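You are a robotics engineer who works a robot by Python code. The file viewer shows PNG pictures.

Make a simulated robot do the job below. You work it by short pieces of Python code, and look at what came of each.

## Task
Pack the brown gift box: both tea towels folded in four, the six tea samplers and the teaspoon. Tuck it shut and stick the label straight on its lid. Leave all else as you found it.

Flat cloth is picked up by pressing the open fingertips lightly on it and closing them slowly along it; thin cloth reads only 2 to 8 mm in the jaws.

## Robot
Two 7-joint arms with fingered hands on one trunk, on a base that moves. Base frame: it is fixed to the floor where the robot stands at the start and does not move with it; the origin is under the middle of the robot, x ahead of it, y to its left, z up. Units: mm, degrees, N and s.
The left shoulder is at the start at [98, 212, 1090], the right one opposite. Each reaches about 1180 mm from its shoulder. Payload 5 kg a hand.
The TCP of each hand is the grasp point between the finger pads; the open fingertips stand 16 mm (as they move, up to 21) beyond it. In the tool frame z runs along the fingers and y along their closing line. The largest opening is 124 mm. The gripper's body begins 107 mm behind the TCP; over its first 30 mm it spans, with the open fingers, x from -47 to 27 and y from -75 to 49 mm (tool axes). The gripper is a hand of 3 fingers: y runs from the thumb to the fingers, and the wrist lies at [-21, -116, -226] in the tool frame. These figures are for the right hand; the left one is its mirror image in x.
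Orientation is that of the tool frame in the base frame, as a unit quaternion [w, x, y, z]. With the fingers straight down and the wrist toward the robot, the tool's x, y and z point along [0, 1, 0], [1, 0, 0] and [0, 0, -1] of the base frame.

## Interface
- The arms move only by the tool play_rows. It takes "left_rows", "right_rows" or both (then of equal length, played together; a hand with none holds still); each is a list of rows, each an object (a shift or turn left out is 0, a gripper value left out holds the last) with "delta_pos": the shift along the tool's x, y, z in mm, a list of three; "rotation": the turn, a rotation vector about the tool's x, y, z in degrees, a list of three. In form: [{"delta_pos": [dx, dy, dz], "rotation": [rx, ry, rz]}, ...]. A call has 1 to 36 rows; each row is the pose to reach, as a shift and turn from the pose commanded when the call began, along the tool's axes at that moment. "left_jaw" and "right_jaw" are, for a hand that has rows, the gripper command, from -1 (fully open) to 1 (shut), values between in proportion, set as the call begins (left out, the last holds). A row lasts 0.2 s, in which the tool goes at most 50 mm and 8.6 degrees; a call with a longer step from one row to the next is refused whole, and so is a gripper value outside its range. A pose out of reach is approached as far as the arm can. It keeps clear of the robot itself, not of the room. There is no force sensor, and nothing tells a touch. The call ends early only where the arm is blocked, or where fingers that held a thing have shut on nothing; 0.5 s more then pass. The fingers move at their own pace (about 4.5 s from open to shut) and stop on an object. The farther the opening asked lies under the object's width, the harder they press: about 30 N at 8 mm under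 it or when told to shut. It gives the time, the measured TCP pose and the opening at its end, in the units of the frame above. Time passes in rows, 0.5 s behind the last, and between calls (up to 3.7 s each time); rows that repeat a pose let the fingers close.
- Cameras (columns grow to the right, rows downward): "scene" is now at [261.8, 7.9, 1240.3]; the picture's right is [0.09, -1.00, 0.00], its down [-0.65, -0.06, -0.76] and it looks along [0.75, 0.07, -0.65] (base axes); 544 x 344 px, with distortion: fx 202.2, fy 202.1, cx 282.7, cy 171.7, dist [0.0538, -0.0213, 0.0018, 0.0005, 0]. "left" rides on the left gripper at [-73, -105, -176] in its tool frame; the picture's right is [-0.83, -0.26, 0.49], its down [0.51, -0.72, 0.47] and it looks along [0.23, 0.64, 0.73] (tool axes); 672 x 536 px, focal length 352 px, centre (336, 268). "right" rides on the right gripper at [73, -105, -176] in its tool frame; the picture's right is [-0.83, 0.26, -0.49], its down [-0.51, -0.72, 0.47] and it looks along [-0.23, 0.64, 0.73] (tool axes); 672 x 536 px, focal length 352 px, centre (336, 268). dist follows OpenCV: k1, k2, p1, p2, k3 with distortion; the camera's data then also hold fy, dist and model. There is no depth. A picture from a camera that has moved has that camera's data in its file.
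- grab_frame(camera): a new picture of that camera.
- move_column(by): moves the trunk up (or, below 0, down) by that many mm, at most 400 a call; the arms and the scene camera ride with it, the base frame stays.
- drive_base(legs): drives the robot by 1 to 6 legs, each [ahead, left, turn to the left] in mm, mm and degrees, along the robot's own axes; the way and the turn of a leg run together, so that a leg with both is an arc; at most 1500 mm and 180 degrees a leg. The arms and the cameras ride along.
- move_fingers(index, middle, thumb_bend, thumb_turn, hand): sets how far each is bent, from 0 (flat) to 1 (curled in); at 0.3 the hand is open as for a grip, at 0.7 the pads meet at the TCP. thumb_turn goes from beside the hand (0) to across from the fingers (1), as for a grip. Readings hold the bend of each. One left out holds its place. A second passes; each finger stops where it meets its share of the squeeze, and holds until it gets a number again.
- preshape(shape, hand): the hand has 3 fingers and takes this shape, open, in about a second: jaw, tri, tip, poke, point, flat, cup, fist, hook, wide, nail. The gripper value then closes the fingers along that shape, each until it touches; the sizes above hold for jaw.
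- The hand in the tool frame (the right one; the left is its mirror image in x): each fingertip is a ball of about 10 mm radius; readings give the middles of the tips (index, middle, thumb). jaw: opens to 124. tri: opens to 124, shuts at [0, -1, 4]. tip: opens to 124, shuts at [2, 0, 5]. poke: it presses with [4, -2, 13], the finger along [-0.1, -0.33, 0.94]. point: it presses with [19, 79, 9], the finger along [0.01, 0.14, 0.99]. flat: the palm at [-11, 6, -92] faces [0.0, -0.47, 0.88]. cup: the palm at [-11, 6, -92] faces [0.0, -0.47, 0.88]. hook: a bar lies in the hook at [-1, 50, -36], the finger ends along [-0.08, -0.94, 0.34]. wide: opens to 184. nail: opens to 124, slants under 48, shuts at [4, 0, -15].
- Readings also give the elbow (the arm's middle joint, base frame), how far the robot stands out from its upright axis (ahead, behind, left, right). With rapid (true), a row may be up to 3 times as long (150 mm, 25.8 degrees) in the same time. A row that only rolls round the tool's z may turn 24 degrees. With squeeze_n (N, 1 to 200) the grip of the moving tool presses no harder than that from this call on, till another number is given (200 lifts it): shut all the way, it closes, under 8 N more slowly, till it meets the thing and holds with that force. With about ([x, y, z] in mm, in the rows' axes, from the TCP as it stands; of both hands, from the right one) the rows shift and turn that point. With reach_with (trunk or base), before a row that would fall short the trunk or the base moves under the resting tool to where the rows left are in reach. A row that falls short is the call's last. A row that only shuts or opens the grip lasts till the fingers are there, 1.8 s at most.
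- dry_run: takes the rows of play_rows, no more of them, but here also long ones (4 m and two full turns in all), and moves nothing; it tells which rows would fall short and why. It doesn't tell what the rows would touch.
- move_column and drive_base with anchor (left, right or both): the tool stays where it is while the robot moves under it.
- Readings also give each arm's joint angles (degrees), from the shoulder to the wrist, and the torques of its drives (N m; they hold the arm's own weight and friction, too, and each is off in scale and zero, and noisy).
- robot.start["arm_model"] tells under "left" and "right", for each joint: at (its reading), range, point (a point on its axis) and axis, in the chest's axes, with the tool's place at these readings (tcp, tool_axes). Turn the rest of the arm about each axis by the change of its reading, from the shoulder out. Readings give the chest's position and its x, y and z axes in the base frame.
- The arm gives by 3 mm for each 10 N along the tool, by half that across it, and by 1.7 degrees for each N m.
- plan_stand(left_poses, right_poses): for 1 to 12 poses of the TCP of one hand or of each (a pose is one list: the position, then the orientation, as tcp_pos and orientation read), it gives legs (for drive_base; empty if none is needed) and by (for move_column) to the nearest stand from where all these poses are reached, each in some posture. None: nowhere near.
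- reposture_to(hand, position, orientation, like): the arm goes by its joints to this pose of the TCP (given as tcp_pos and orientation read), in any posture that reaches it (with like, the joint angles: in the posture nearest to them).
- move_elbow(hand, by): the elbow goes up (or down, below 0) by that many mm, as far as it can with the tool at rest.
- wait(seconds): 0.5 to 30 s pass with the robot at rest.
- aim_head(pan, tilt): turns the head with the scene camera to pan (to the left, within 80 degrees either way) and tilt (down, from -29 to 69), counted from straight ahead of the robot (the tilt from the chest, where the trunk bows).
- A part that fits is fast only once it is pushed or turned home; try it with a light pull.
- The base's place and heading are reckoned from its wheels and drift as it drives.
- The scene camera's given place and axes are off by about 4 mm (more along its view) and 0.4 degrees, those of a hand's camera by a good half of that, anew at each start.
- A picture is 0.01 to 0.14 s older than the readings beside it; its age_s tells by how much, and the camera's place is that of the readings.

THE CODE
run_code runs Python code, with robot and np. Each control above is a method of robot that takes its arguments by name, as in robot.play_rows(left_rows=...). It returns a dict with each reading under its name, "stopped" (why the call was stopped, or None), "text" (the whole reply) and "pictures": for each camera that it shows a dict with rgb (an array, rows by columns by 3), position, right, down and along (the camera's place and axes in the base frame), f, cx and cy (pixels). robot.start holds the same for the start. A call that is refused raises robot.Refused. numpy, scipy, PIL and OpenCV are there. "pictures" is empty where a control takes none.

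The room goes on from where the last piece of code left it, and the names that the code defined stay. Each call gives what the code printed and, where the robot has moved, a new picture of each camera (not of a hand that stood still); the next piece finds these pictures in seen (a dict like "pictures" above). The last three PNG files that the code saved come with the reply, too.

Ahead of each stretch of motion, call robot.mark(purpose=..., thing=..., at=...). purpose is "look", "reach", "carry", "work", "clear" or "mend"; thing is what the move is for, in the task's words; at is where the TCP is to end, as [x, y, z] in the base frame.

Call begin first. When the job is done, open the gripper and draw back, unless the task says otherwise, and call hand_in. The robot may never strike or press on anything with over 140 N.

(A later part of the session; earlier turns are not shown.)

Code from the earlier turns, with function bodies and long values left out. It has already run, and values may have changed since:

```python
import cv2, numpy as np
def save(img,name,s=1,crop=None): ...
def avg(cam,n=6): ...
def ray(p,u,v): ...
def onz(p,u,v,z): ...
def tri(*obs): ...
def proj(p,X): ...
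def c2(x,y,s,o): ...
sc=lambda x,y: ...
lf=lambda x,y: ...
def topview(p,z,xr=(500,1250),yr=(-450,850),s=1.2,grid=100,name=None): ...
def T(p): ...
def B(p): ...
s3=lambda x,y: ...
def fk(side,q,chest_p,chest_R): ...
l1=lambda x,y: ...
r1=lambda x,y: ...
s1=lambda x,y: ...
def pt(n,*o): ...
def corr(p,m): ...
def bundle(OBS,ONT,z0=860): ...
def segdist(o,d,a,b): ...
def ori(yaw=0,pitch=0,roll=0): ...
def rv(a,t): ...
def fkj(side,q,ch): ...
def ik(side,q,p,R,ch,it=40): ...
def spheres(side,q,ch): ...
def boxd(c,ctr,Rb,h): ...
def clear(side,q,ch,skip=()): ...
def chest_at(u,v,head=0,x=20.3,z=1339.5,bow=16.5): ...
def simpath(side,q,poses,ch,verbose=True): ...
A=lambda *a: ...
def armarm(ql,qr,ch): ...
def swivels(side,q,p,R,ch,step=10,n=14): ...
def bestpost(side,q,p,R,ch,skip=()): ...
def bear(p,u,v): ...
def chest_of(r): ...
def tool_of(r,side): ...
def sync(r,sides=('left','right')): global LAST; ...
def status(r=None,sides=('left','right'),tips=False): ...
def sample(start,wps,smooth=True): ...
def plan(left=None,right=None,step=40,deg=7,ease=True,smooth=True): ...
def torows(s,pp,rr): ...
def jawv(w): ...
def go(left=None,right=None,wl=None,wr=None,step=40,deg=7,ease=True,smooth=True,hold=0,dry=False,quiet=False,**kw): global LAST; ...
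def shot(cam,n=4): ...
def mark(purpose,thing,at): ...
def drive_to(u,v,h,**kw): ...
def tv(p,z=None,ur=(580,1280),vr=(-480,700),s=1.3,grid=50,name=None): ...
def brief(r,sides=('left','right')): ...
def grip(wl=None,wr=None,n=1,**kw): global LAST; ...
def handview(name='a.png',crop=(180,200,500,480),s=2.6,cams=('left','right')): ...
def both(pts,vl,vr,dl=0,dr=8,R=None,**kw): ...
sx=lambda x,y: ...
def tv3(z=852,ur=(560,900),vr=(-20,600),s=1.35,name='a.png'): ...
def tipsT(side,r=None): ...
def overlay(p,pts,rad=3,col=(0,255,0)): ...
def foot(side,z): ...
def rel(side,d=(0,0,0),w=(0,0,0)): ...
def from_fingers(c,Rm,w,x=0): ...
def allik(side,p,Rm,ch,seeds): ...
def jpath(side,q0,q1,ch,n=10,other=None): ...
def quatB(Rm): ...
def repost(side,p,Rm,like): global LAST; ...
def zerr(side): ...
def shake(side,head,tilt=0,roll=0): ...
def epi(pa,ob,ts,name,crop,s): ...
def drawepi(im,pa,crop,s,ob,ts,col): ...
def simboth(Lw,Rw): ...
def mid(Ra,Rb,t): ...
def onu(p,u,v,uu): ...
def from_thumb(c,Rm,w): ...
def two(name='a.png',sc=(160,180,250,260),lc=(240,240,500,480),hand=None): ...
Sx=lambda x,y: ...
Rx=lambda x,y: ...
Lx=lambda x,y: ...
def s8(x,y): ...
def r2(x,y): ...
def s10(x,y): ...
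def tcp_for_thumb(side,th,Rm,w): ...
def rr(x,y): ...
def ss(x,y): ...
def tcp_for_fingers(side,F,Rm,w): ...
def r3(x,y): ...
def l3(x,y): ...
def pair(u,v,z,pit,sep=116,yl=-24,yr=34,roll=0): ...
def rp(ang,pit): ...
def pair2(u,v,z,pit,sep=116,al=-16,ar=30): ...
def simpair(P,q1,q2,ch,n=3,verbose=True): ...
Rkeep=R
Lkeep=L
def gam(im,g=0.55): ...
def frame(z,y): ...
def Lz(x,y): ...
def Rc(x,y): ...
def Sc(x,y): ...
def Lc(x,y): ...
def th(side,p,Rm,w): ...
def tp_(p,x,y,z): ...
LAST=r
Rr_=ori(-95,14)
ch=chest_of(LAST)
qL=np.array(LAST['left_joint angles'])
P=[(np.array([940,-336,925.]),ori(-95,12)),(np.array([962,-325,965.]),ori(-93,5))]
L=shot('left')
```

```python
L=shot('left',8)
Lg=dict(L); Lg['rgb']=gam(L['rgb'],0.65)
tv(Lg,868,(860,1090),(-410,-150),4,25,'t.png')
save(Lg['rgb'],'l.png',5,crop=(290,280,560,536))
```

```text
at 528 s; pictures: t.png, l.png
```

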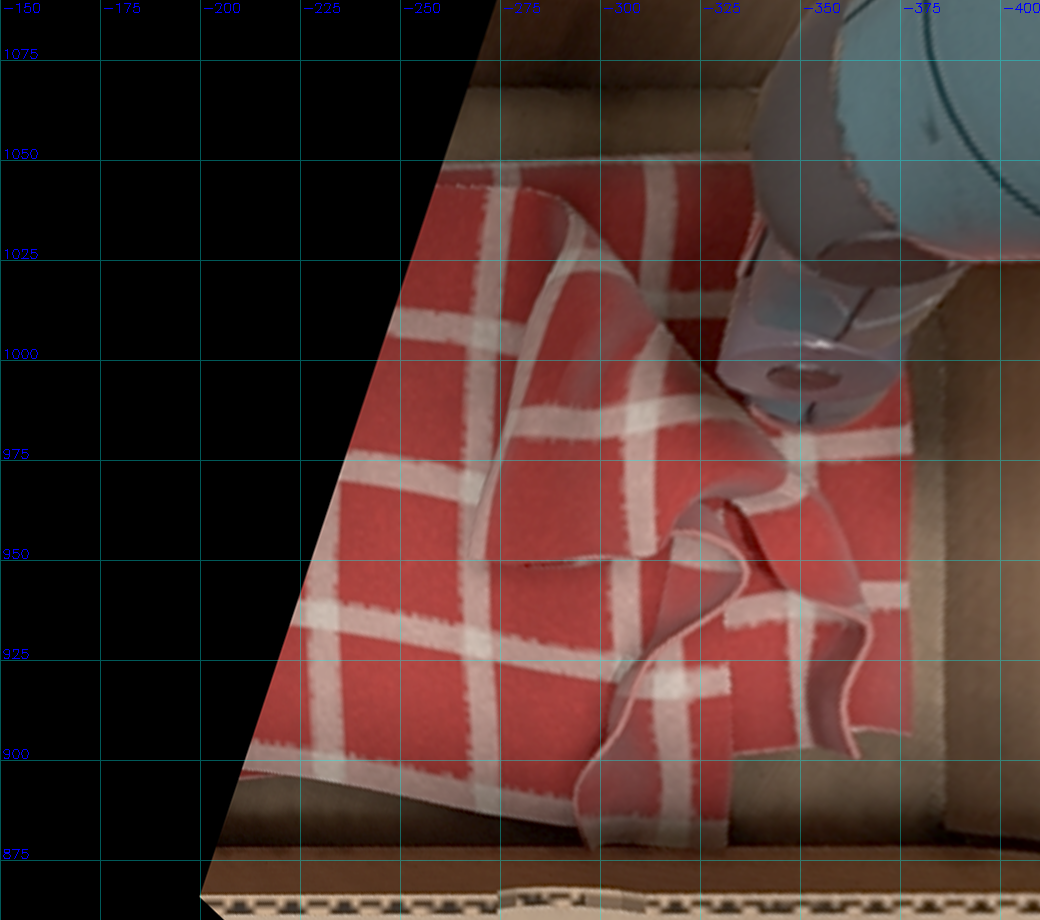

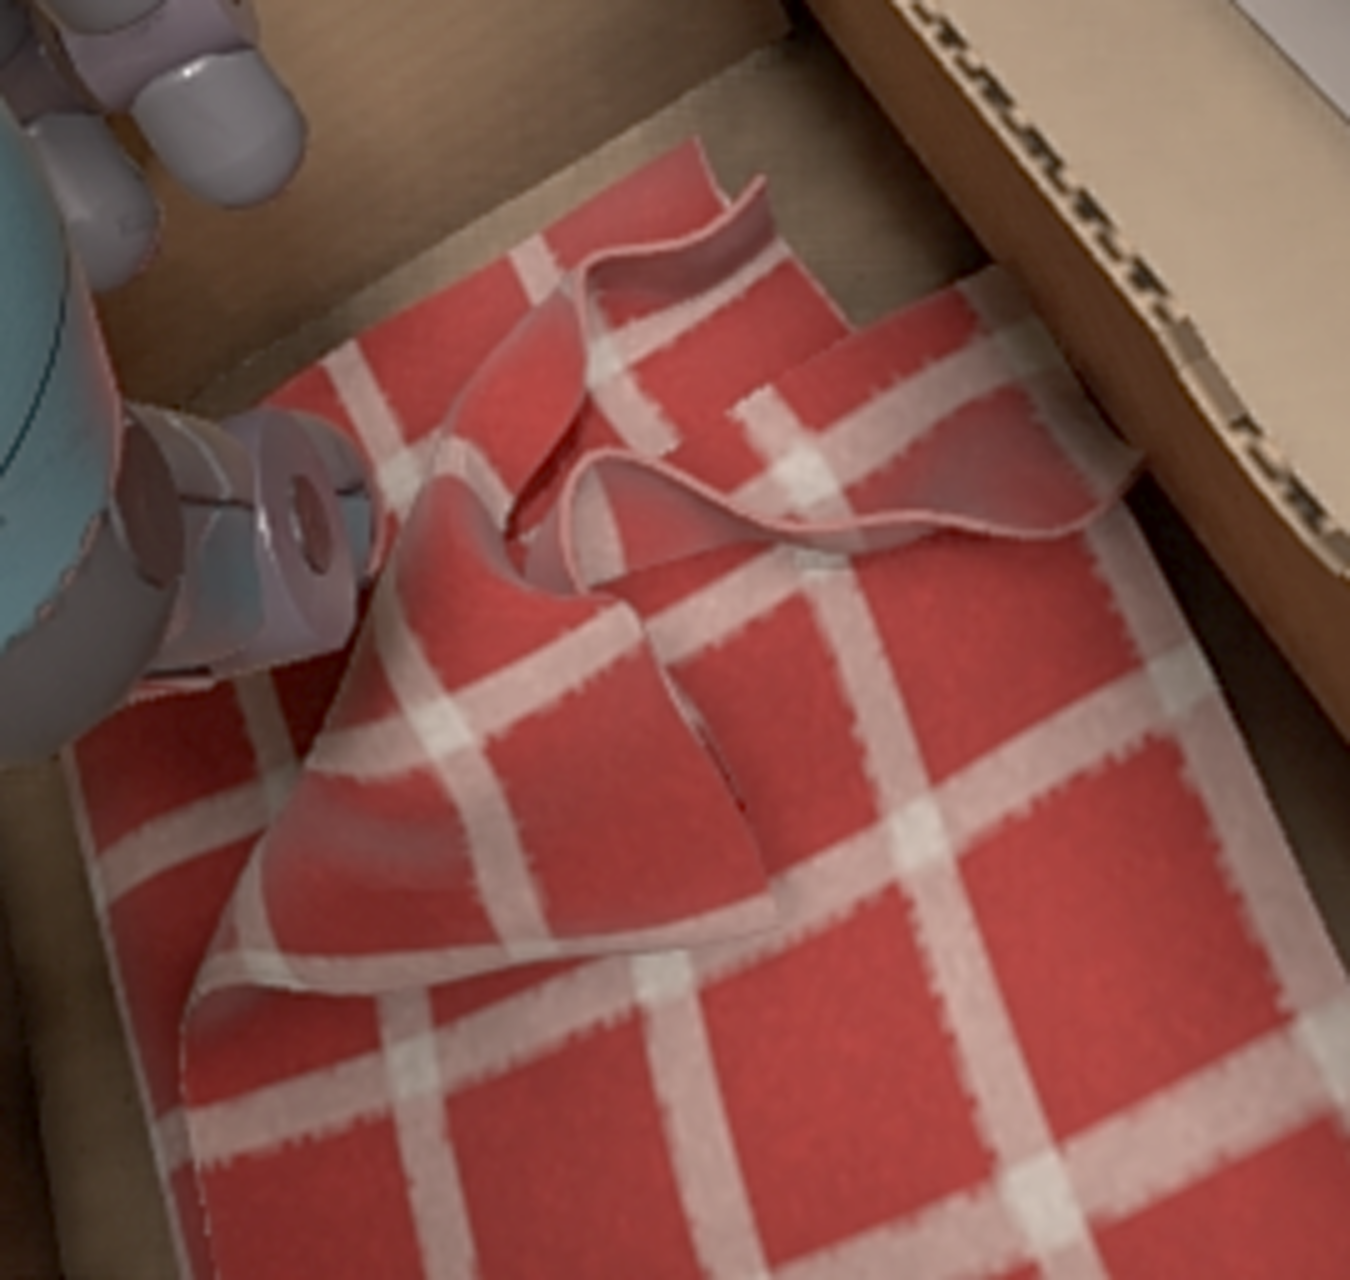

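```python
def campose(side,p,R,ref):
    # picture geometry for another tool pose, from a reference picture taken at the current pose
    p0,R0=tool_of(LAST,side)
    q=dict(ref); M=R@R0.T
    q['position']=B(p+M@(T(np.array(ref['position']))-p0))
    for k in ['right','down','along']: q[k]=B(M@T(np.array(ref[k])))
    return q
Lp=campose('left',np.array([936,-335.2,895.6]),ori(-95,14),L)
c=lambda x,y:(290+x/5,280+y/5)
pt('tip',(Lp,735/2,988/2),(L,*c(775,925)))
pt('stripe x edge',(Lp,597/2,1008/2),(L,*c(530,955)))
pt('flap cross',(Lp,570/2,900/2),(L,*c(437,732)))
pt('fold end',(Lp,470/2,1020/2),(L,*c(255,970)))
pt('top cross',(Lp,825/2,965/2),(L,*c(918,835)))
pt('top edge cross',(Lp,960/2,872/2),(L,*c(1183,690)))
pt('top cross2',(Lp,688/2,1025/2),(L,*c(660,972)))
pt('low cross',(Lp,790/2,800/2),(L,*c(822,562)))
```

```text
tip [ 952.1 -267.1  865.6] [0.4, 0.4]
stripe x edge [ 980.5 -271.4  882.6] [1.5, 1.5]
flap cross [ 982.1 -299.8  886.1] [3.0, 3.0]
fold end [1018.9 -284.2  884.8] [1.9, 1.9]
top cross [ 934.  -273.3  842.5] [2.5, 2.5]
top edge cross [ 891.4 -275.6  844. ] [1.1, 1.1]
top cross2 [ 972.9 -270.7  853.3] [1.0, 1.0]
low cross [ 923.9 -309.2  856.5] [0.0, 0.0]
at 528 s; pictures: none, as the robot has not moved
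```

```python
ch=chest_of(LAST); qL=np.array(LAST['left_joint angles'])
def PP(l): return [(np.array(x[:3],float),ori(*x[3:])) for x in l]
P=PP([(958,-262,925,-88,6,3),(952,-238,893,-84,8,4),(955,-240,880,-82,9,5),(985,-283,880,-80,11,9),(1012,-322,881,-78,12,13),(1018,-336,886,-78,12,14),(1012,-334,915,-79,10,12)])
simpath('left',qL,P,ch)
for p,R in P:
    print([np.round(p+R@np.array(x)) for x in [(-8,10,5),(16,10,5),(0,-11,4),(0,58,-45),(47,20,-107),(-73,-105,-185)]])
```

```text
left [ 958. -262.  925.] err 0 q [ 89.   6. -91.  79.  92. -45. -32.] elb [ 749.  261. 1191.] {'sign': (53, 'cam'), 'bfront': (53, 'thumb'), 'flaps': (59, 'fore')}
left [ 952. -238.  893.] err 0 q [ 87.  10. -93.  83.  86. -39. -27.] elb [ 736.  293. 1173.] {'bfront': (33, 'thumb'), 'bleft': (40, 'thumb'), 'sign': (54, 'cam')}
left [ 955. -240.  880.] err 0 q [ 86.  10. -94.  83.  83. -36. -24.] elb [ 733.  294. 1166.] {'bfront': (32, 'thumb'), 'bleft': (34, 'wrist'), 'sign': (51, 'fore')}
left [ 985. -283.  880.] err 0 q [ 86.   5. -94.  78.  76. -32. -19.] elb [ 741.  254. 1163.] {'bfront': (24, 'cam'), 'sign': (36, 'fore'), 'bleft': (49, 'cam')}
left [1012. -322.  881.] err 0 q [ 86.  -0. -94.  73.  68. -30. -13.] elb [ 745.  212. 1163.] {'bfront': (14, 'cam'), 'sign': (23, 'fore'), 'bright': (25, 'knuckle')}
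left [1018. -336.  886.] err 0 q [ 86.  -2. -94.  71.  67. -30. -12.] elb [ 747.  197. 1165.] {'bright': (11, 'knuckle'), 'sign': (18, 'fore'), 'bfront': (18, 'cam')}
left [1012. -334.  915.] err 0 q [ 89.  -2. -94.  72.  73. -34. -15.] elb [ 755.  199. 1187.] {'bright': (19, 'knuckle'), 'sign': (28, 'fore'), 'flaps': (37, 'knuckle')}
[array([ 951., -273.,  921.]), array([ 975., -272.,  922.]), array([ 958., -251.,  920.]), array([ 957., -315.,  976.]), array([1000., -269., 1036.]), array([ 871., -142., 1094.])]
[array([ 946., -249.,  889.]), array([ 969., -247.,  891.]), array([ 951., -228.,  888.]), array([ 954., -289.,  946.]), array([ 992., -238., 1005.]), array([ 853., -119., 1056.])]
[array([ 949., -252.,  876.]), array([ 973., -248.,  878.]), array([ 954., -230.,  874.]), array([ 958., -290.,  933.]), array([ 992., -237.,  992.]), array([ 849., -122., 1039.])]
[array([ 980., -295.,  876.]), array([1003., -290.,  880.]), array([ 984., -273.,  874.]), array([ 986., -332.,  935.]), array([1014., -276.,  995.]), array([ 862., -167., 1028.])]
[array([1008., -334.,  877.]), array([1030., -328.,  882.]), array([1011., -312.,  875.]), array([1012., -371.,  936.]), array([1032., -313.,  997.]), array([ 873., -212., 1019.])]
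[array([1014., -348.,  881.]), array([1036., -342.,  887.]), array([1017., -326.,  880.]), array([1017., -385.,  941.]), array([1036., -328., 1003.]), array([ 877., -227., 1022.])]
[array([1007., -346.,  910.]), array([1030., -341.,  915.]), array([1011., -324.,  909.]), array([1012., -384.,  968.]), array([1035., -329., 1031.]), array([ 879., -225., 1060.])]
at 528 s; pictures: none, as the robot has not moved
```

```python
P=PP([(958,-262,925,-88,6,3),(952,-238,893,-84,7,4),(955,-240,879,-82,7,4),(985,-283,879,-80,7,6),(1012,-318,880,-78,8,8),(1017,-326,884,-78,8,8)])
simpath('left',qL,P,ch)
for p,R in P:
    print([np.round(p+R@np.array(x)) for x in [(-8,10,5),(16,10,5),(0,-11,4),(0,58,-45),(47,20,-107),(-73,-105,-185)]])
mark('work','red tea towel: brush its corners flat',P[-1][0])
go(left=P[:3],wl=0,step=15,deg=3)
go(left=P[3:4],step=10,deg=3)
L=shot('left'); print(tipsT('left'))
save(gam(L['rgb'],0.65),'l.png',2)
```

```text
left [ 958. -262.  925.] err 0 q [ 89.   6. -91.  79.  92. -45. -32.] elb [ 749.  261. 1191.] {'sign': (53, 'cam'), 'bfront': (53, 'thumb'), 'flaps': (59, 'fore')}
left [ 952. -238.  893.] err 0 q [ 87.   9. -93.  83.  86. -39. -26.] elb [ 738.  290. 1177.] {'bfront': (33, 'thumb'), 'bleft': (41, 'thumb'), 'sign': (53, 'cam')}
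left [ 955. -240.  879.] err 0 q [ 87.   9. -94.  82.  84. -38. -23.] elb [ 737.  287. 1171.] {'bfront': (34, 'thumb'), 'bleft': (38, 'wrist'), 'sign': (50, 'fore')}
left [ 985. -283.  879.] err 0 q [ 87.   3. -94.  75.  81. -37. -21.] elb [ 747.  237. 1173.] {'bfront': (36, 'cam'), 'sign': (42, 'fore'), 'flaps': (55, 'palm')}
left [1012. -318.  880.] err 0 q [ 87.  -2. -94.  69.  79. -35. -20.] elb [ 750.  197. 1173.] {'bright': (25, 'knuckle'), 'flaps': (31, 'knuckle'), 'sign': (32, 'fore')}
left [1017. -326.  884.] err 0 q [ 87.  -3. -94.  67.  80. -35. -21.] elb [ 751.  187. 1175.] {'bright': (17, 'knuckle'), 'flaps': (26, 'knuckle'), 'lid': (27, 'knuckle')}
[array([ 951., -273.,  921.]), array([ 975., -272.,  922.]), array([ 958., -251.,  920.]), array([ 957., -315.,  976.]), array([1000., -269., 1036.]), array([ 871., -142., 1094.])]
[array([ 946., -249.,  889.]), array([ 969., -247.,  890.]), array([ 951., -228.,  888.]), array([ 954., -290.,  945.]), array([ 992., -240., 1005.]), array([ 854., -122., 1058.])]
[array([ 949., -252.,  875.]), array([ 973., -248.,  876.]), array([ 954., -230.,  874.]), array([ 959., -292.,  931.]), array([ 995., -241.,  991.]), array([ 853., -127., 1044.])]
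[array([ 980., -295.,  874.]), array([1003., -290.,  877.]), array([ 984., -273.,  874.]), array([ 989., -335.,  930.]), array([1021., -283.,  992.]), array([ 873., -175., 1041.])]
[array([1007., -330.,  875.]), array([1030., -325.,  879.]), array([1010., -308.,  875.]), array([1017., -369.,  932.]), array([1044., -315.,  994.]), array([ 889., -213., 1037.])]
[array([1012., -338.,  879.]), array([1035., -333.,  883.]), array([1015., -316.,  879.]), array([1022., -377.,  936.]), array([1049., -323.,  998.]), array([ 894., -221., 1041.])]
t 530.3 stopped None base [296.9, 21.0, 20.6] chest [ 313.   -33.2 1340. ]
left tcp [ 954.6 -239.6  879. ] err [-0.4  0.4  0. ] [-0.1  0.1 -0.1] w 0.0 elb [ 736.   287.2 1171.1] q [ 87.   9. -94.  82.  84. -38. -24.] {'bfront': (34, 'thumb'), 'bleft': (37, 'wrist'), 'sign': (51, 'fore')}
t 532.3 stopped None base [296.9, 21.0, 20.6] chest [ 313.4  -33.  1339.6]
left tcp [ 984.3 -282.5  878.9] err [-0.7  0.5 -0.1] [ 0.1  0.2 -0.2] w 0.0 elb [ 747.5  237.8 1172.9] q [ 87.   3. -94.  75.  82. -37. -22.] {'bfront': (37, 'cam'), 'sign': (42, 'fore'), 'flaps': (56, 'palm')}
[[ 977.2 -288.4  874.1]
 [ 999.9 -281.7  877.5]
 [ 983.7 -276.5  875.5]]
at 532 s; pictures: scene, left, l.png
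```

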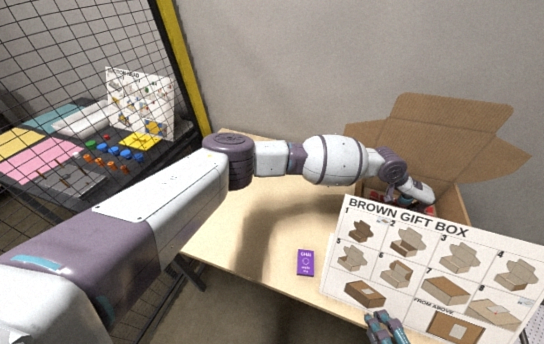

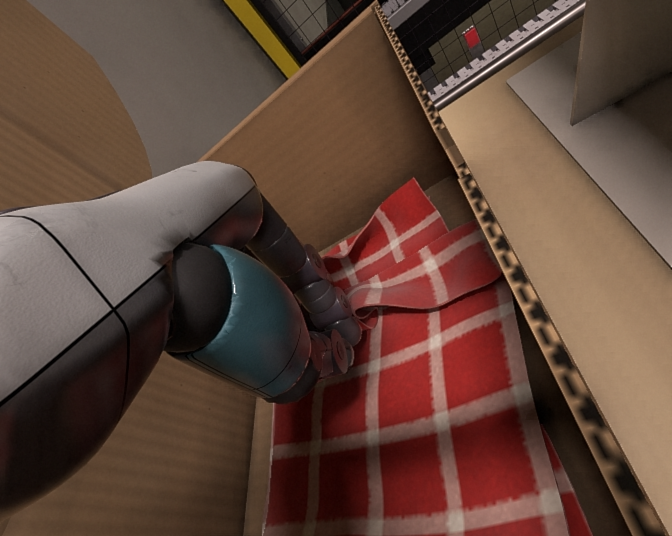

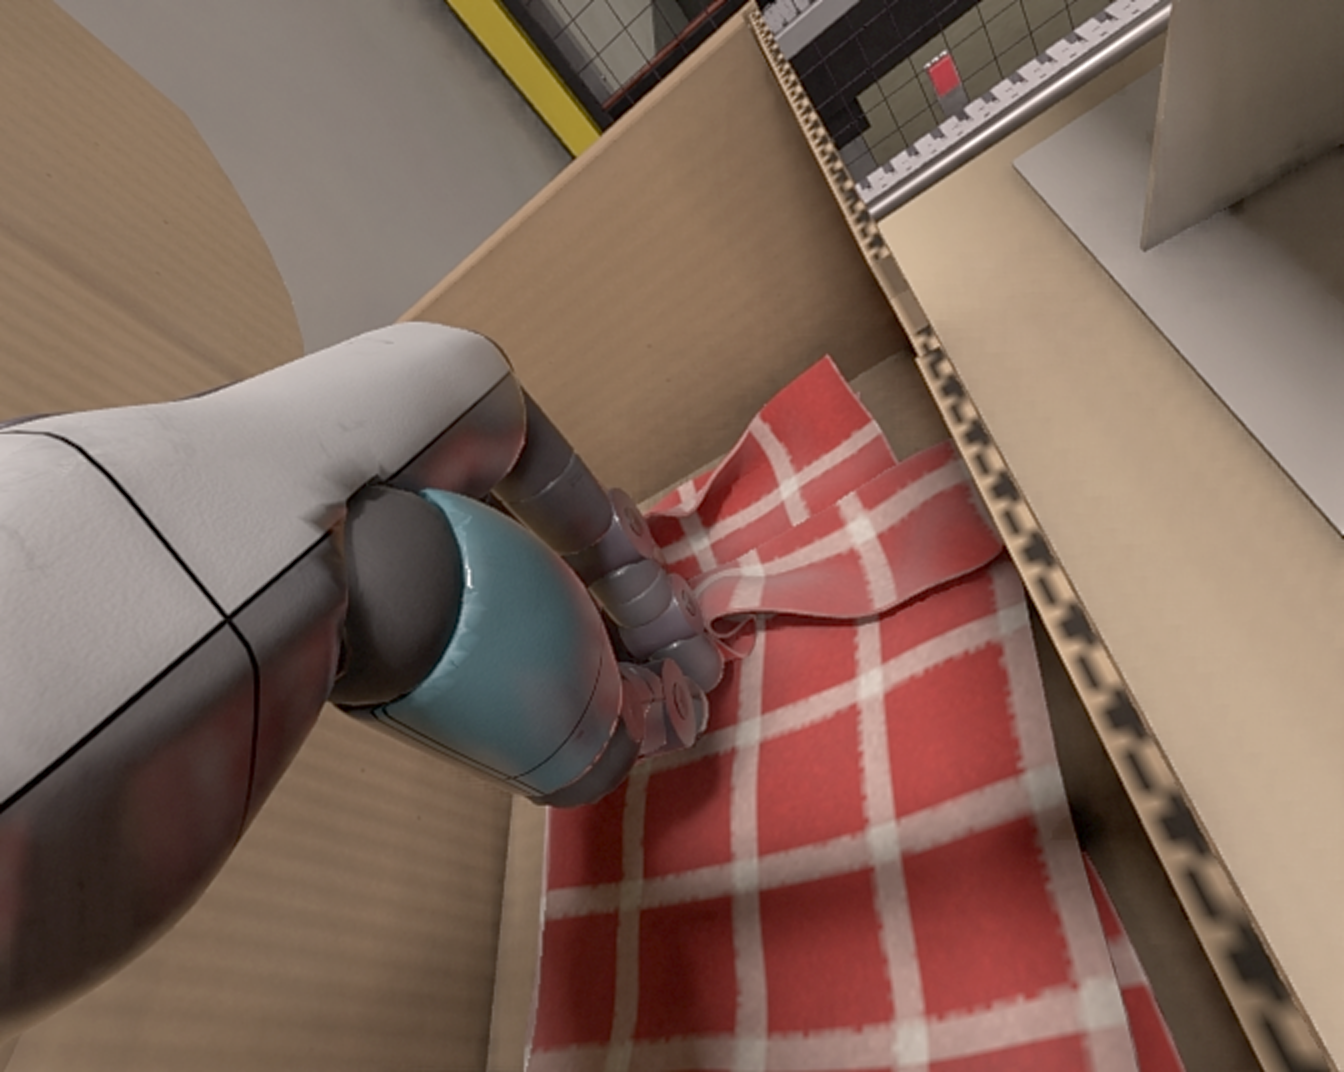

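```python
ch=chest_of(LAST); qL=np.array(LAST['left_joint angles'])
P=PP([(1010,-318,879,-78,8,8),(1019,-332,882,-78,11,8),(1015,-331,905,-79,10,8),(985,-325,965,-88,5,3)])
simpath('left',qL,P,ch)
go(left=P[:2],step=10,deg=3)
go(left=P[2:],step=15,deg=3)
L=shot('left',6); print(tipsT('left'))
Lg=dict(L); Lg['rgb']=gam(L['rgb'],0.65)
tv(Lg,865,(860,1090),(-410,-150),4,25,'t.png')
save(Lg['rgb'],'l.png',2)
```

```text
left [1010. -318.  879.] err 0 q [ 87.  -2. -94.  69.  79. -35. -19.] elb [ 750.  198. 1173.] {'bright': (25, 'knuckle'), 'sign': (31, 'fore'), 'bfront': (31, 'cam')}
left [1019. -332.  882.] err 0 q [ 86.  -3. -93.  67.  81. -33. -23.] elb [ 747.  190. 1164.] {'bright': (15, 'knuckle'), 'flaps': (25, 'knuckle'), 'lid': (26, 'knuckle')}
left [1015. -331.  905.] err 0 q [ 88.  -3. -92.  69.  81. -35. -22.] elb [ 753.  194. 1179.] {'bright': (18, 'knuckle'), 'flaps': (28, 'knuckle'), 'lid': (30, 'knuckle')}
left [ 985. -325.  965.] err 0 q [ 92.  -3. -89.  69.  94. -48. -33.] elb [ 763.  190. 1214.] {'flaps': (33, 'fore'), 'lid': (34, 'fore'), 'bright': (58, 'knuckle')}
t 534.2 stopped None base [296.9, 21.0, 20.6] chest [ 313.   -33.3 1340.1]
left tcp [1019.  -331.4  881.8] err [-0.   0.6 -0.2] [-0.1  0.1  0. ] w 0.0 elb [ 746.8  190.  1165. ] q [ 86.  -3. -93.  67.  81. -33. -23.] {'bright': (15, 'knuckle'), 'flaps': (25, 'knuckle'), 'lid': (27, 'knuckle')}
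t 536.3 stopped None base [296.9, 21.0, 20.6] chest [ 313.1  -33.5 1340.3]
left tcp [ 984.9 -325.   964.1] err [-0.1  0.  -0.9] [ 0.   0.1 -0.1] w 0.0 elb [ 761.6  188.8 1211. ] q [ 91.  -3. -88.  69.  94. -49. -33.] {'flaps': (32, 'fore'), 'lid': (33, 'fore'), 'bright': (58, 'knuckle')}
[[ 979.2 -330.4  959.6]
 [1001.3 -328.8  961.8]
 [ 988.8 -320.6  963.4]]
at 536 s; pictures: scene, left, t.png, l.png
```

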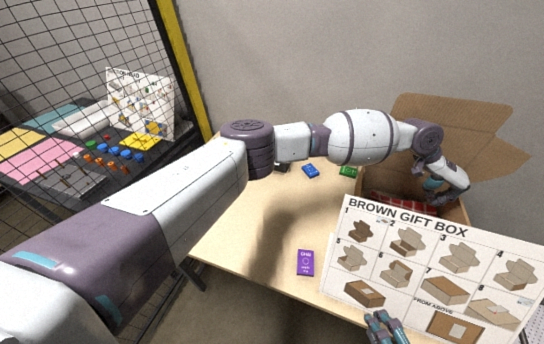

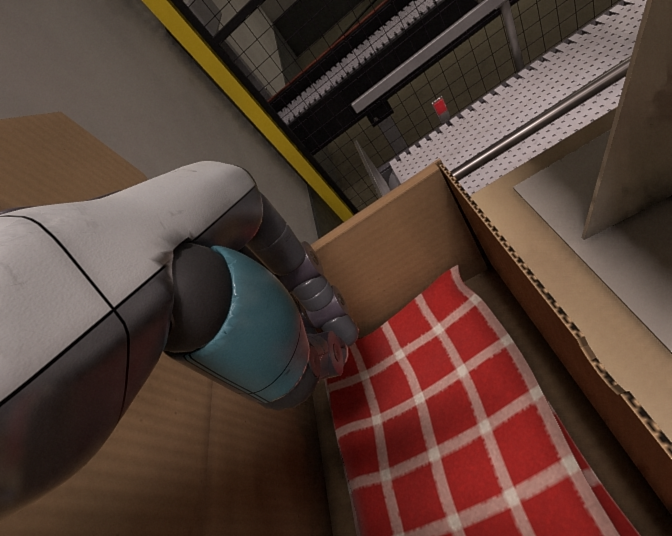

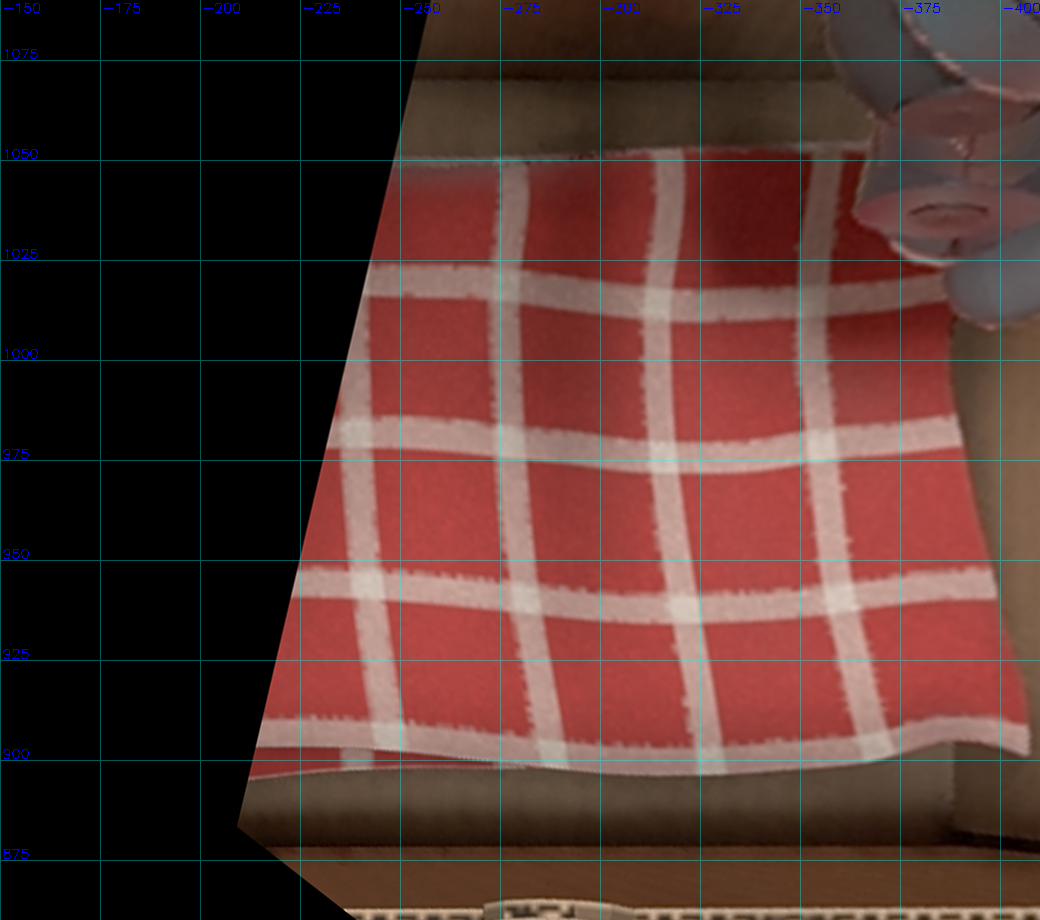

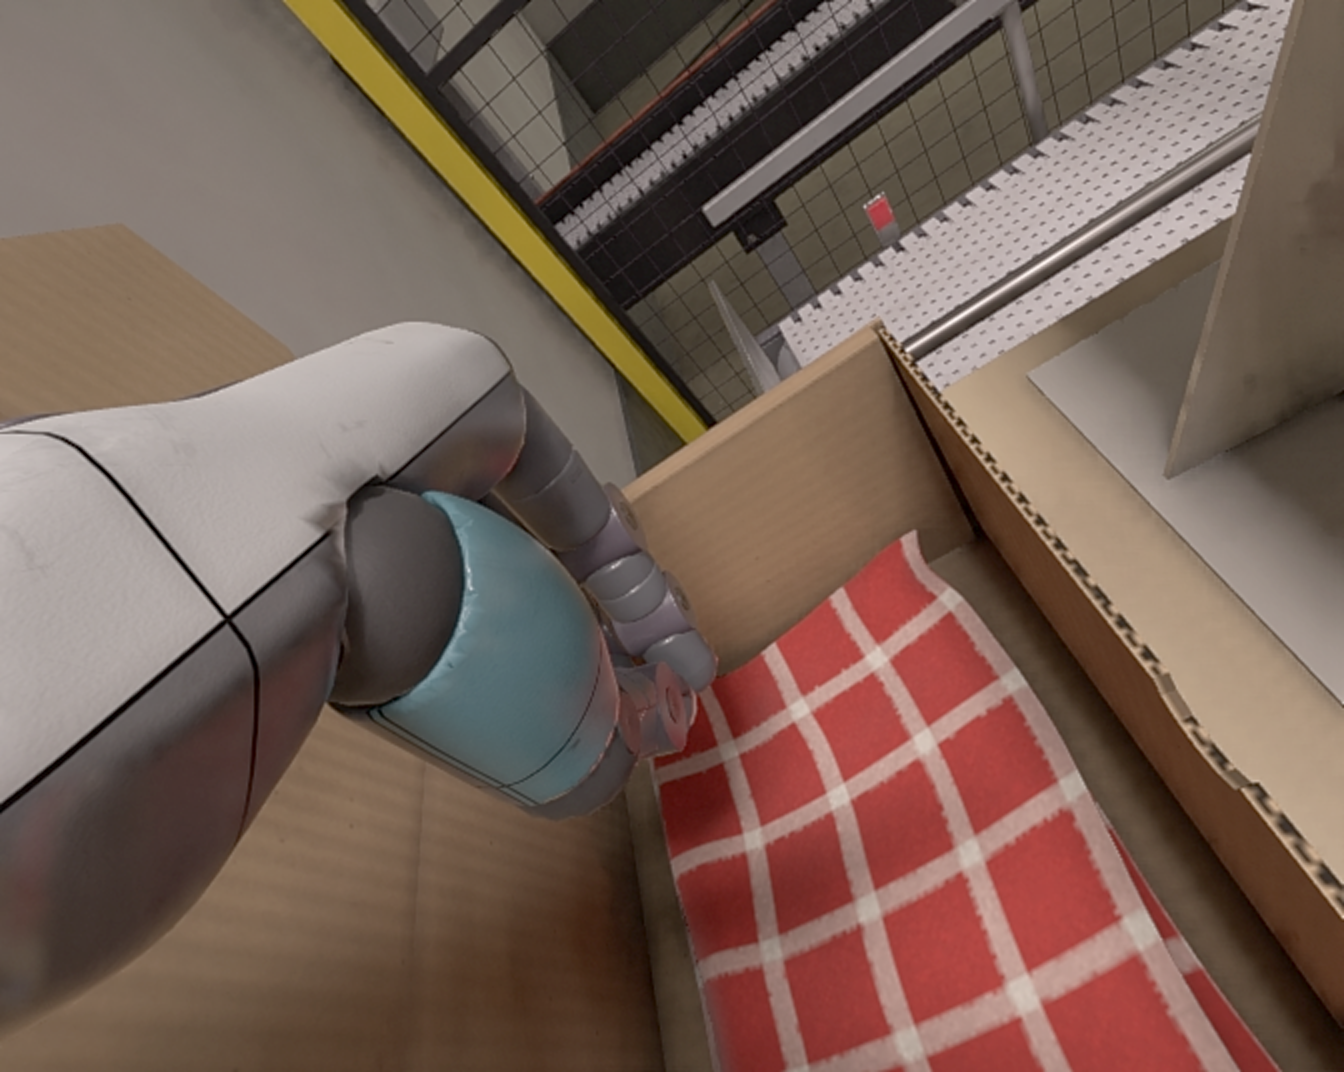

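```python
ch=chest_of(LAST); qL=np.array(LAST['left_joint angles'])
P=PP([(978,-290,1010,-89,2,1),(970,-200,1060,-88,0,0)])
q=simpath('left',qL,P,ch)
mark('clear','red tea towel',P[-1][0])
go(left=P,wl=40,step=30,deg=4)
L=shot('left',6); 
Lg=dict(L); Lg['rgb']=gam(L['rgb'],0.65)
tv(Lg,865,(860,1090),(-410,-90),4,25,'t.png')
save(Lg['rgb'],'l.png',2)
```

```text
left [ 978. -290. 1010.] err 0 q [ 95.  -0. -87.  73.  96. -54. -31.] elb [ 768.  215. 1242.] {'lid': (31, 'fore'), 'flaps': (36, 'wrist'), 'sign': (102, 'fore')}
left [ 970. -200. 1060.] err 0 q [ 99.   9. -85.  83.  99. -59. -29.] elb [ 759.  296. 1273.] {'lid': (42, 'wrist'), 'flaps': (55, 'palm'), 'sign': (135, 'cam')}
t 538.2 stopped None base [296.9, 21.0, 20.6] chest [ 313.   -33.2 1340.3]
left tcp [ 969.8 -200.  1059.6] err [-0.2  0.  -0.4] [-0.2 -0.1 -0.3] w 41.4 elb [ 759.5  297.5 1275.9] q [ 99.  10. -86.  83. 100. -58. -29.] {'lid': (42, 'wrist'), 'flaps': (55, 'palm'), 'sign': (135, 'cam')}
at 538 s; pictures: scene, left, t.png, l.png
```

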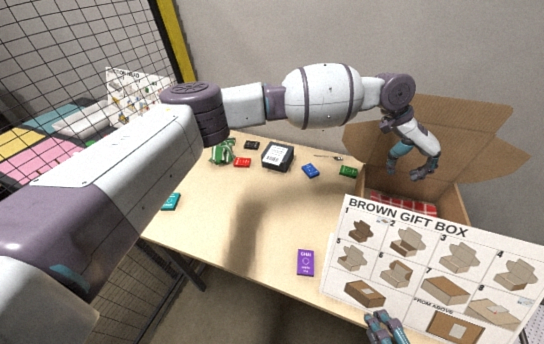

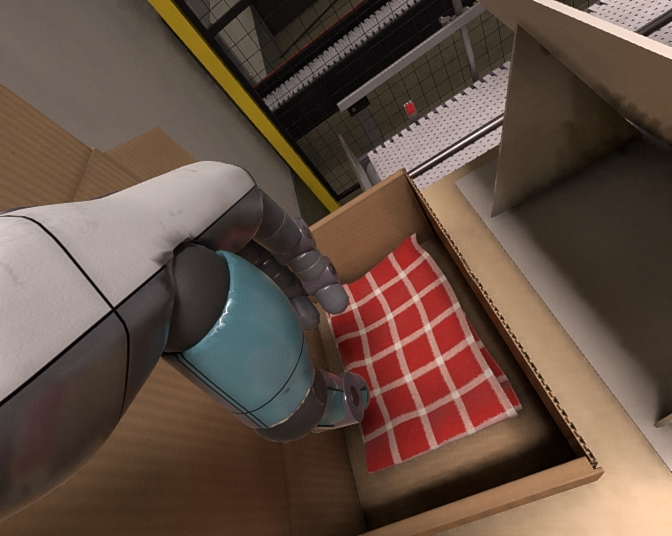

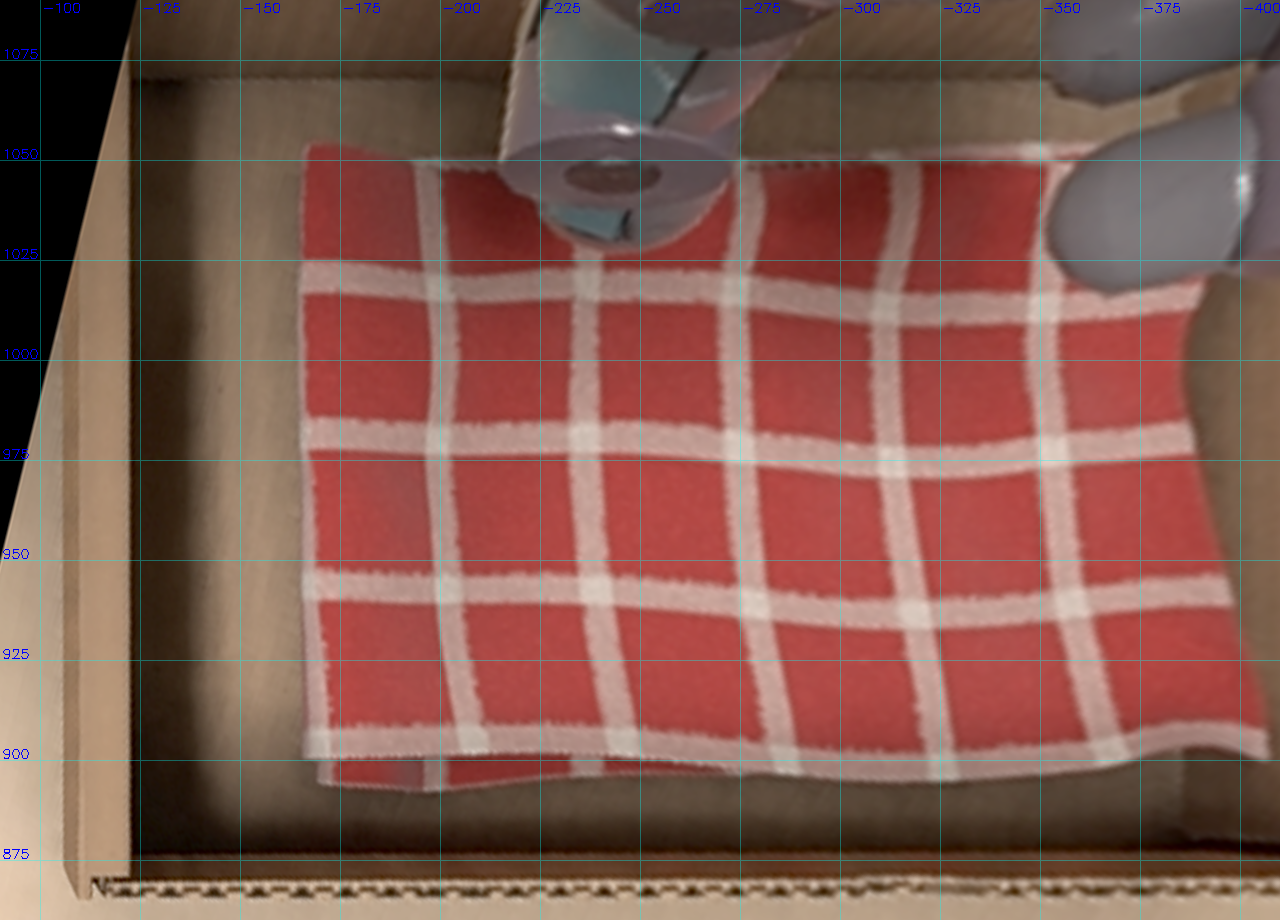

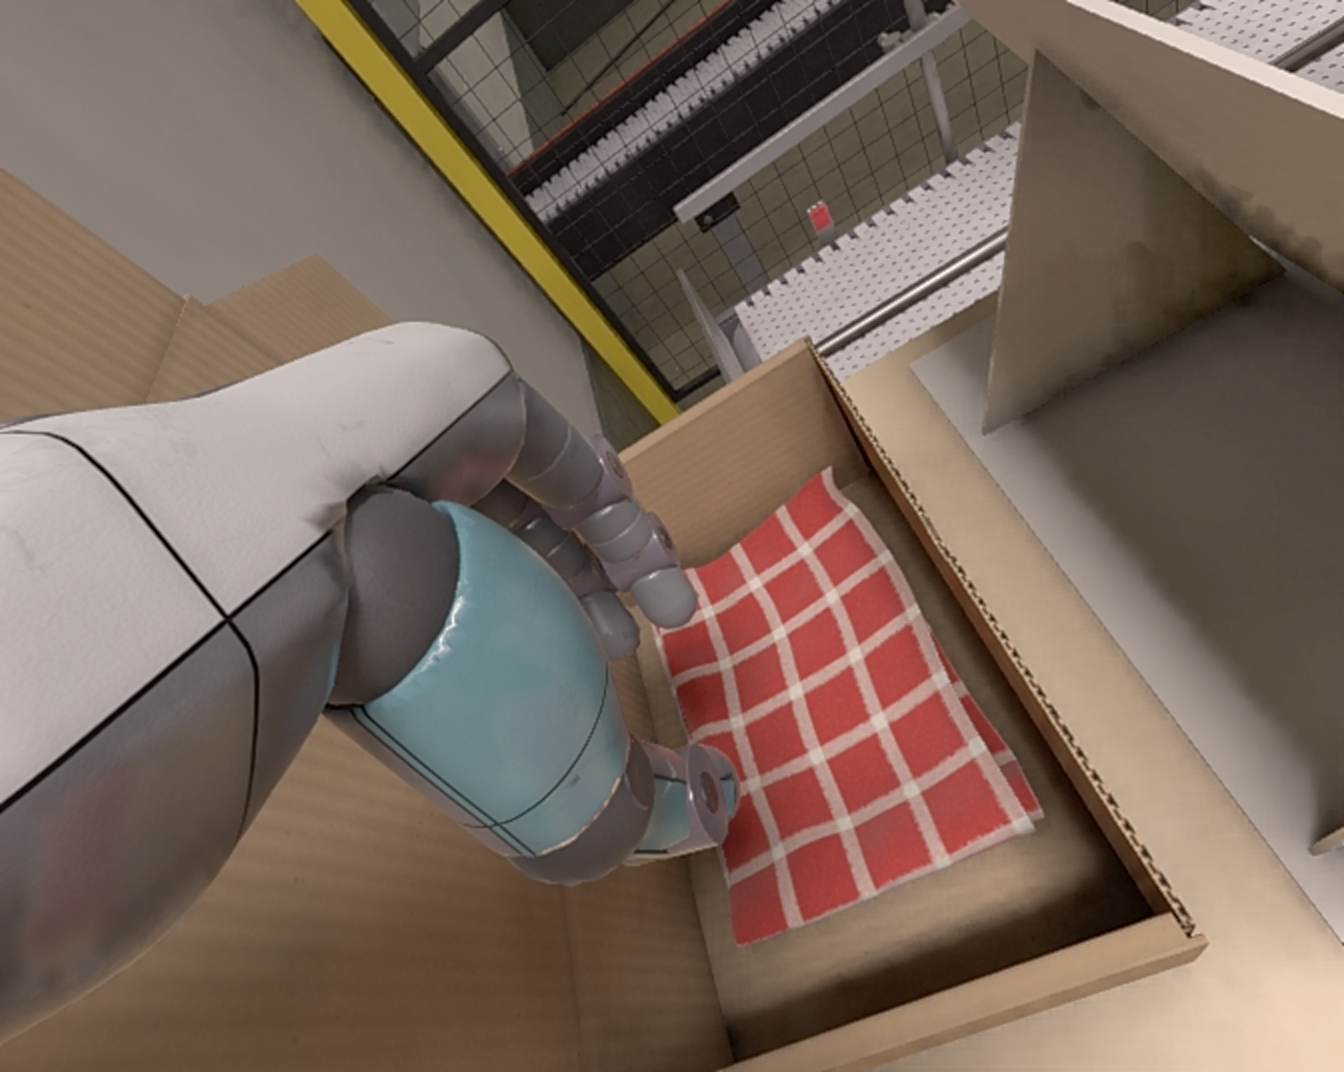

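```python
S=shot('scene',8)
save(S['rgb'],'s.png',10,crop=(195,120,305,190))
save(Lkeep['rgb'],'l.png',2); save(Rkeep['rgb'],'r.png',2)
```

```text
at 538 s; pictures: s.png, l.png, r.png
```

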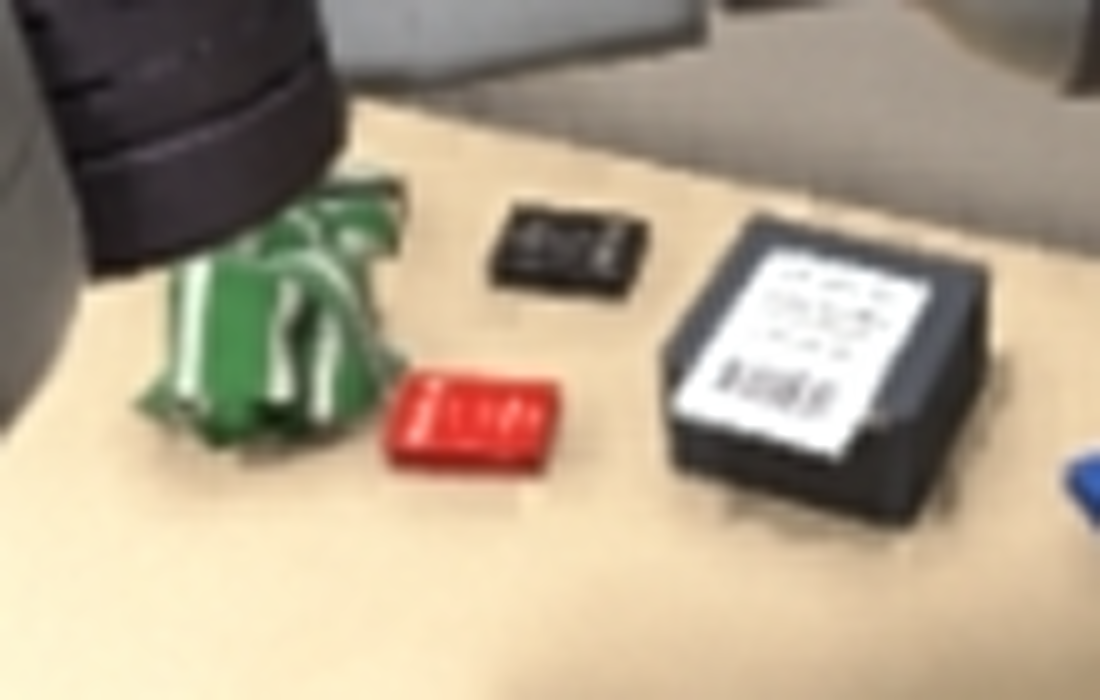

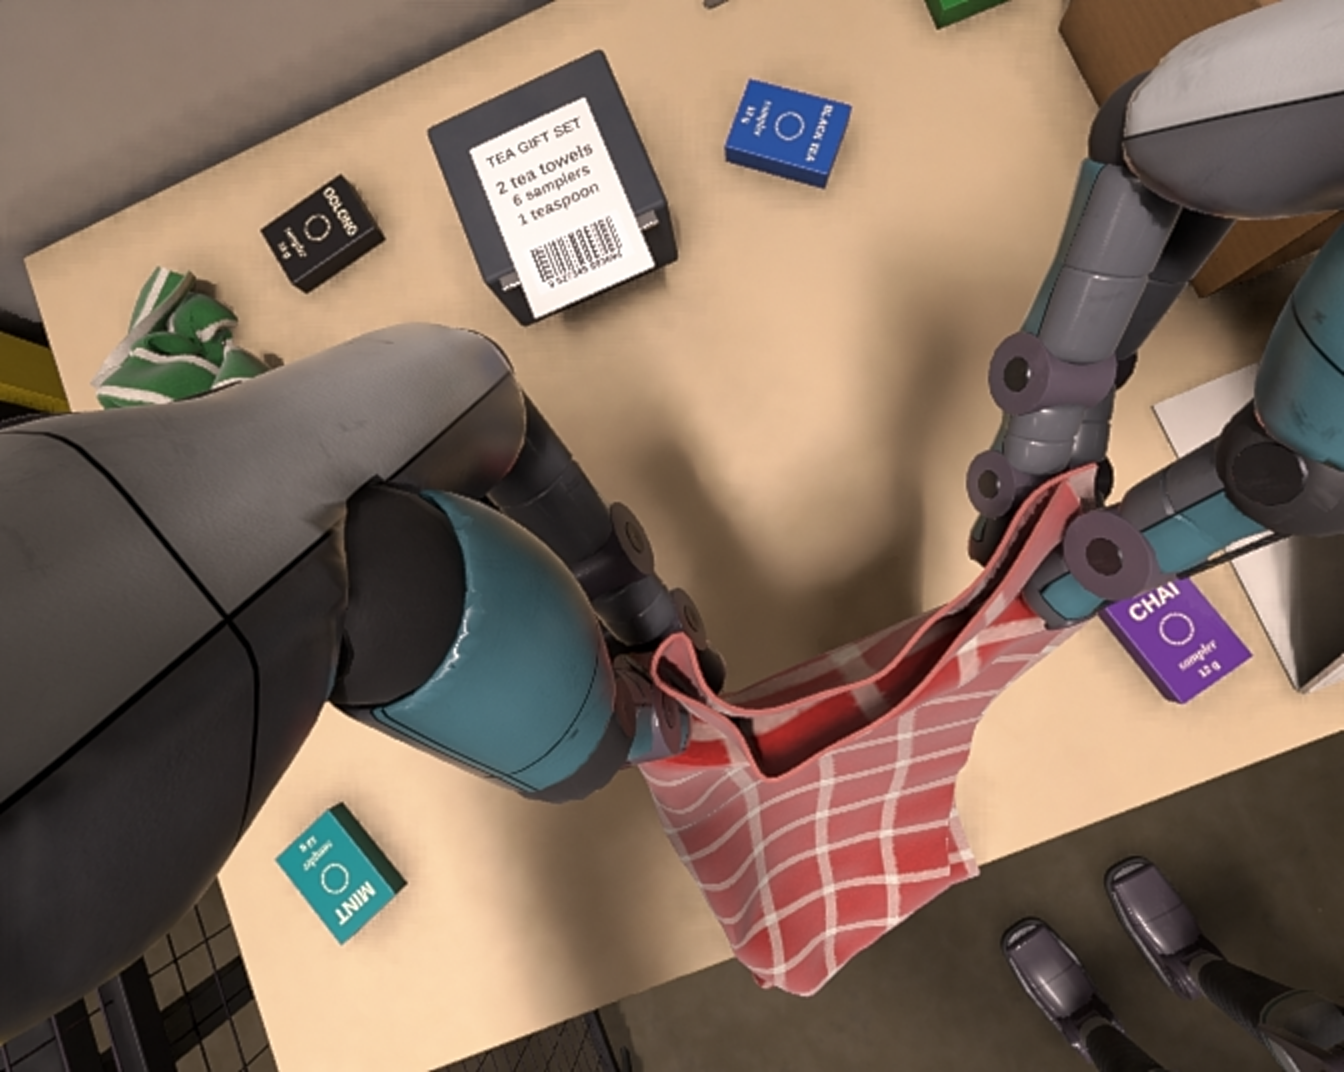

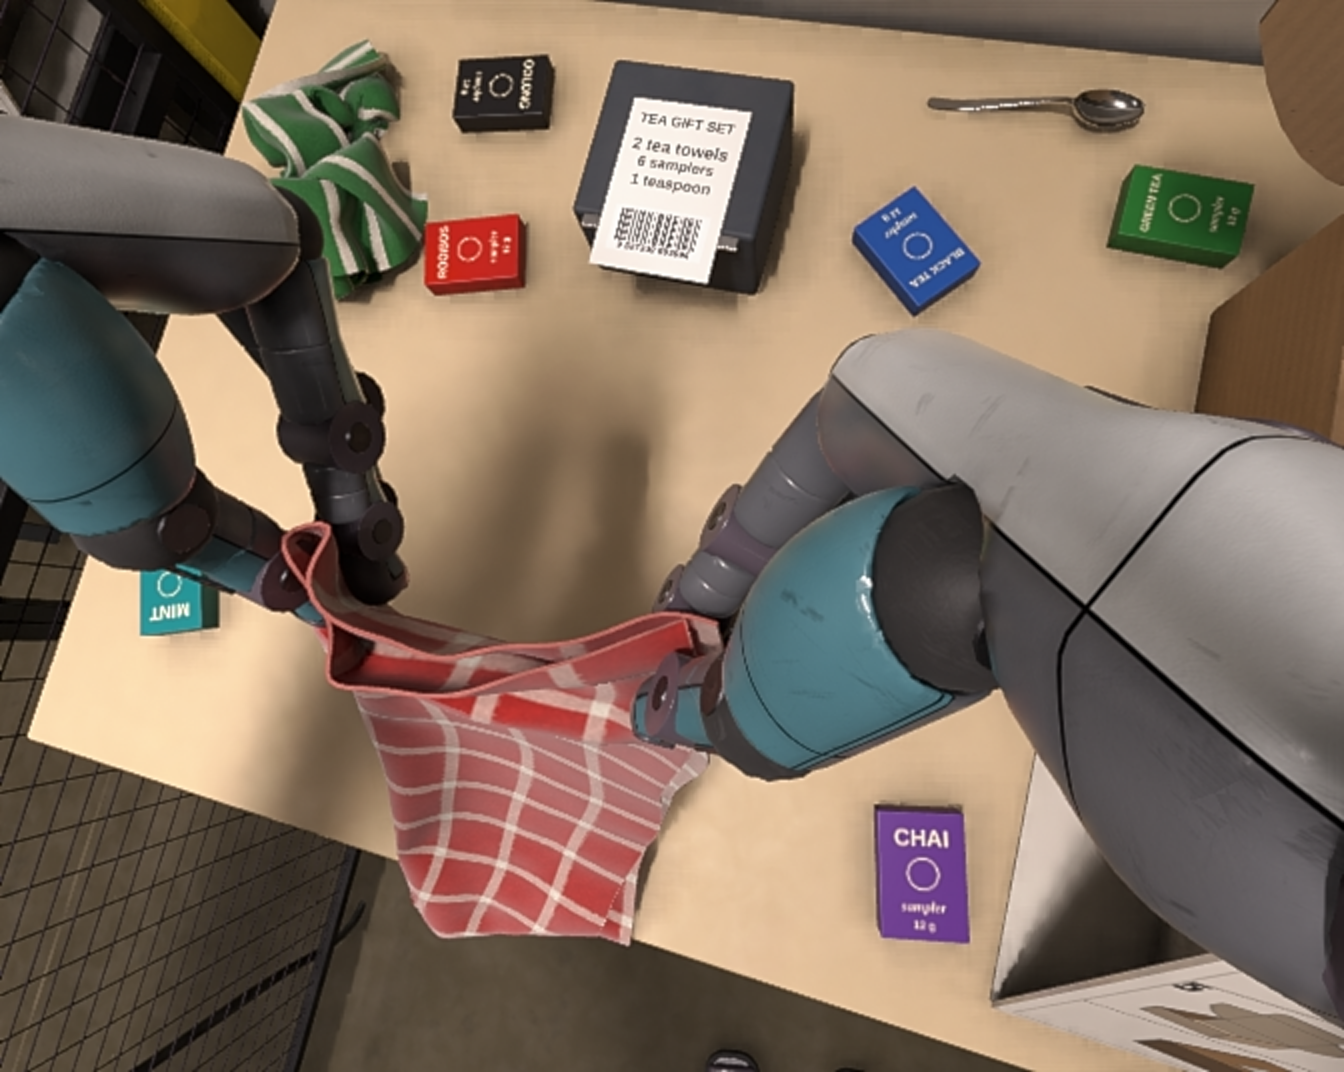

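```python
ch=chest_of(LAST); qL=np.array(LAST['left_joint angles'])
P=PP([(955,-60,1085,-72,3,0),(940,180,1090,-42,6,0),(950,400,1060,-14,8,0),(975,535,1020,2,8,0)])
q=simpath('left',qL,P,ch)
Lq=campose('left',*P[-1],L)
print(proj(Lq,B(np.array([(1000,450,860),(1000,590,860),(1210,450,860),(1210,590,860),(1100,520,900)],float))))
```

```text
left [ 955.  -60. 1085.] err 0 q [101.  28. -86. 100.  93. -52. -12.] elb [ 698.  441. 1293.] {'flaps': (72, 'knuckle'), 'lid': (78, 'knuckle'), 'sign': (135, 'thumb')}
left [ 940.  180. 1090.] err 0 q [101.  56. -87. 114.  80. -47.   9.] elb [ 533.  597. 1306.] {'fence': (43, 'elbow'), 'flaps': (175, 'knuckle'), 'disp': (222, 'knuckle')}
left [ 950.  400. 1060.] err 0 q [ 97.  71. -87. 110.  69. -43.  24.] elb [ 414.  644. 1306.] {'fence': (-4, 'elbow'), 'disp': (215, 'knuckle'), 'table': (264, 'thumb')}
left [ 975.  535. 1020.] err 0 q [ 94.  72. -88.  98.  64. -40.  31.] elb [ 401.  646. 1298.] {'fence': (-6, 'elbow'), 'table': (224, 'thumb'), 'wall': (270, 'knuckle')}
[[506.9 358.6]
 [368.9 418.8]
 [424.1 221.9]
 [334.7 273.4]
 [386.6 290.5]]
at 538 s; pictures: none, as the robot has not moved
```

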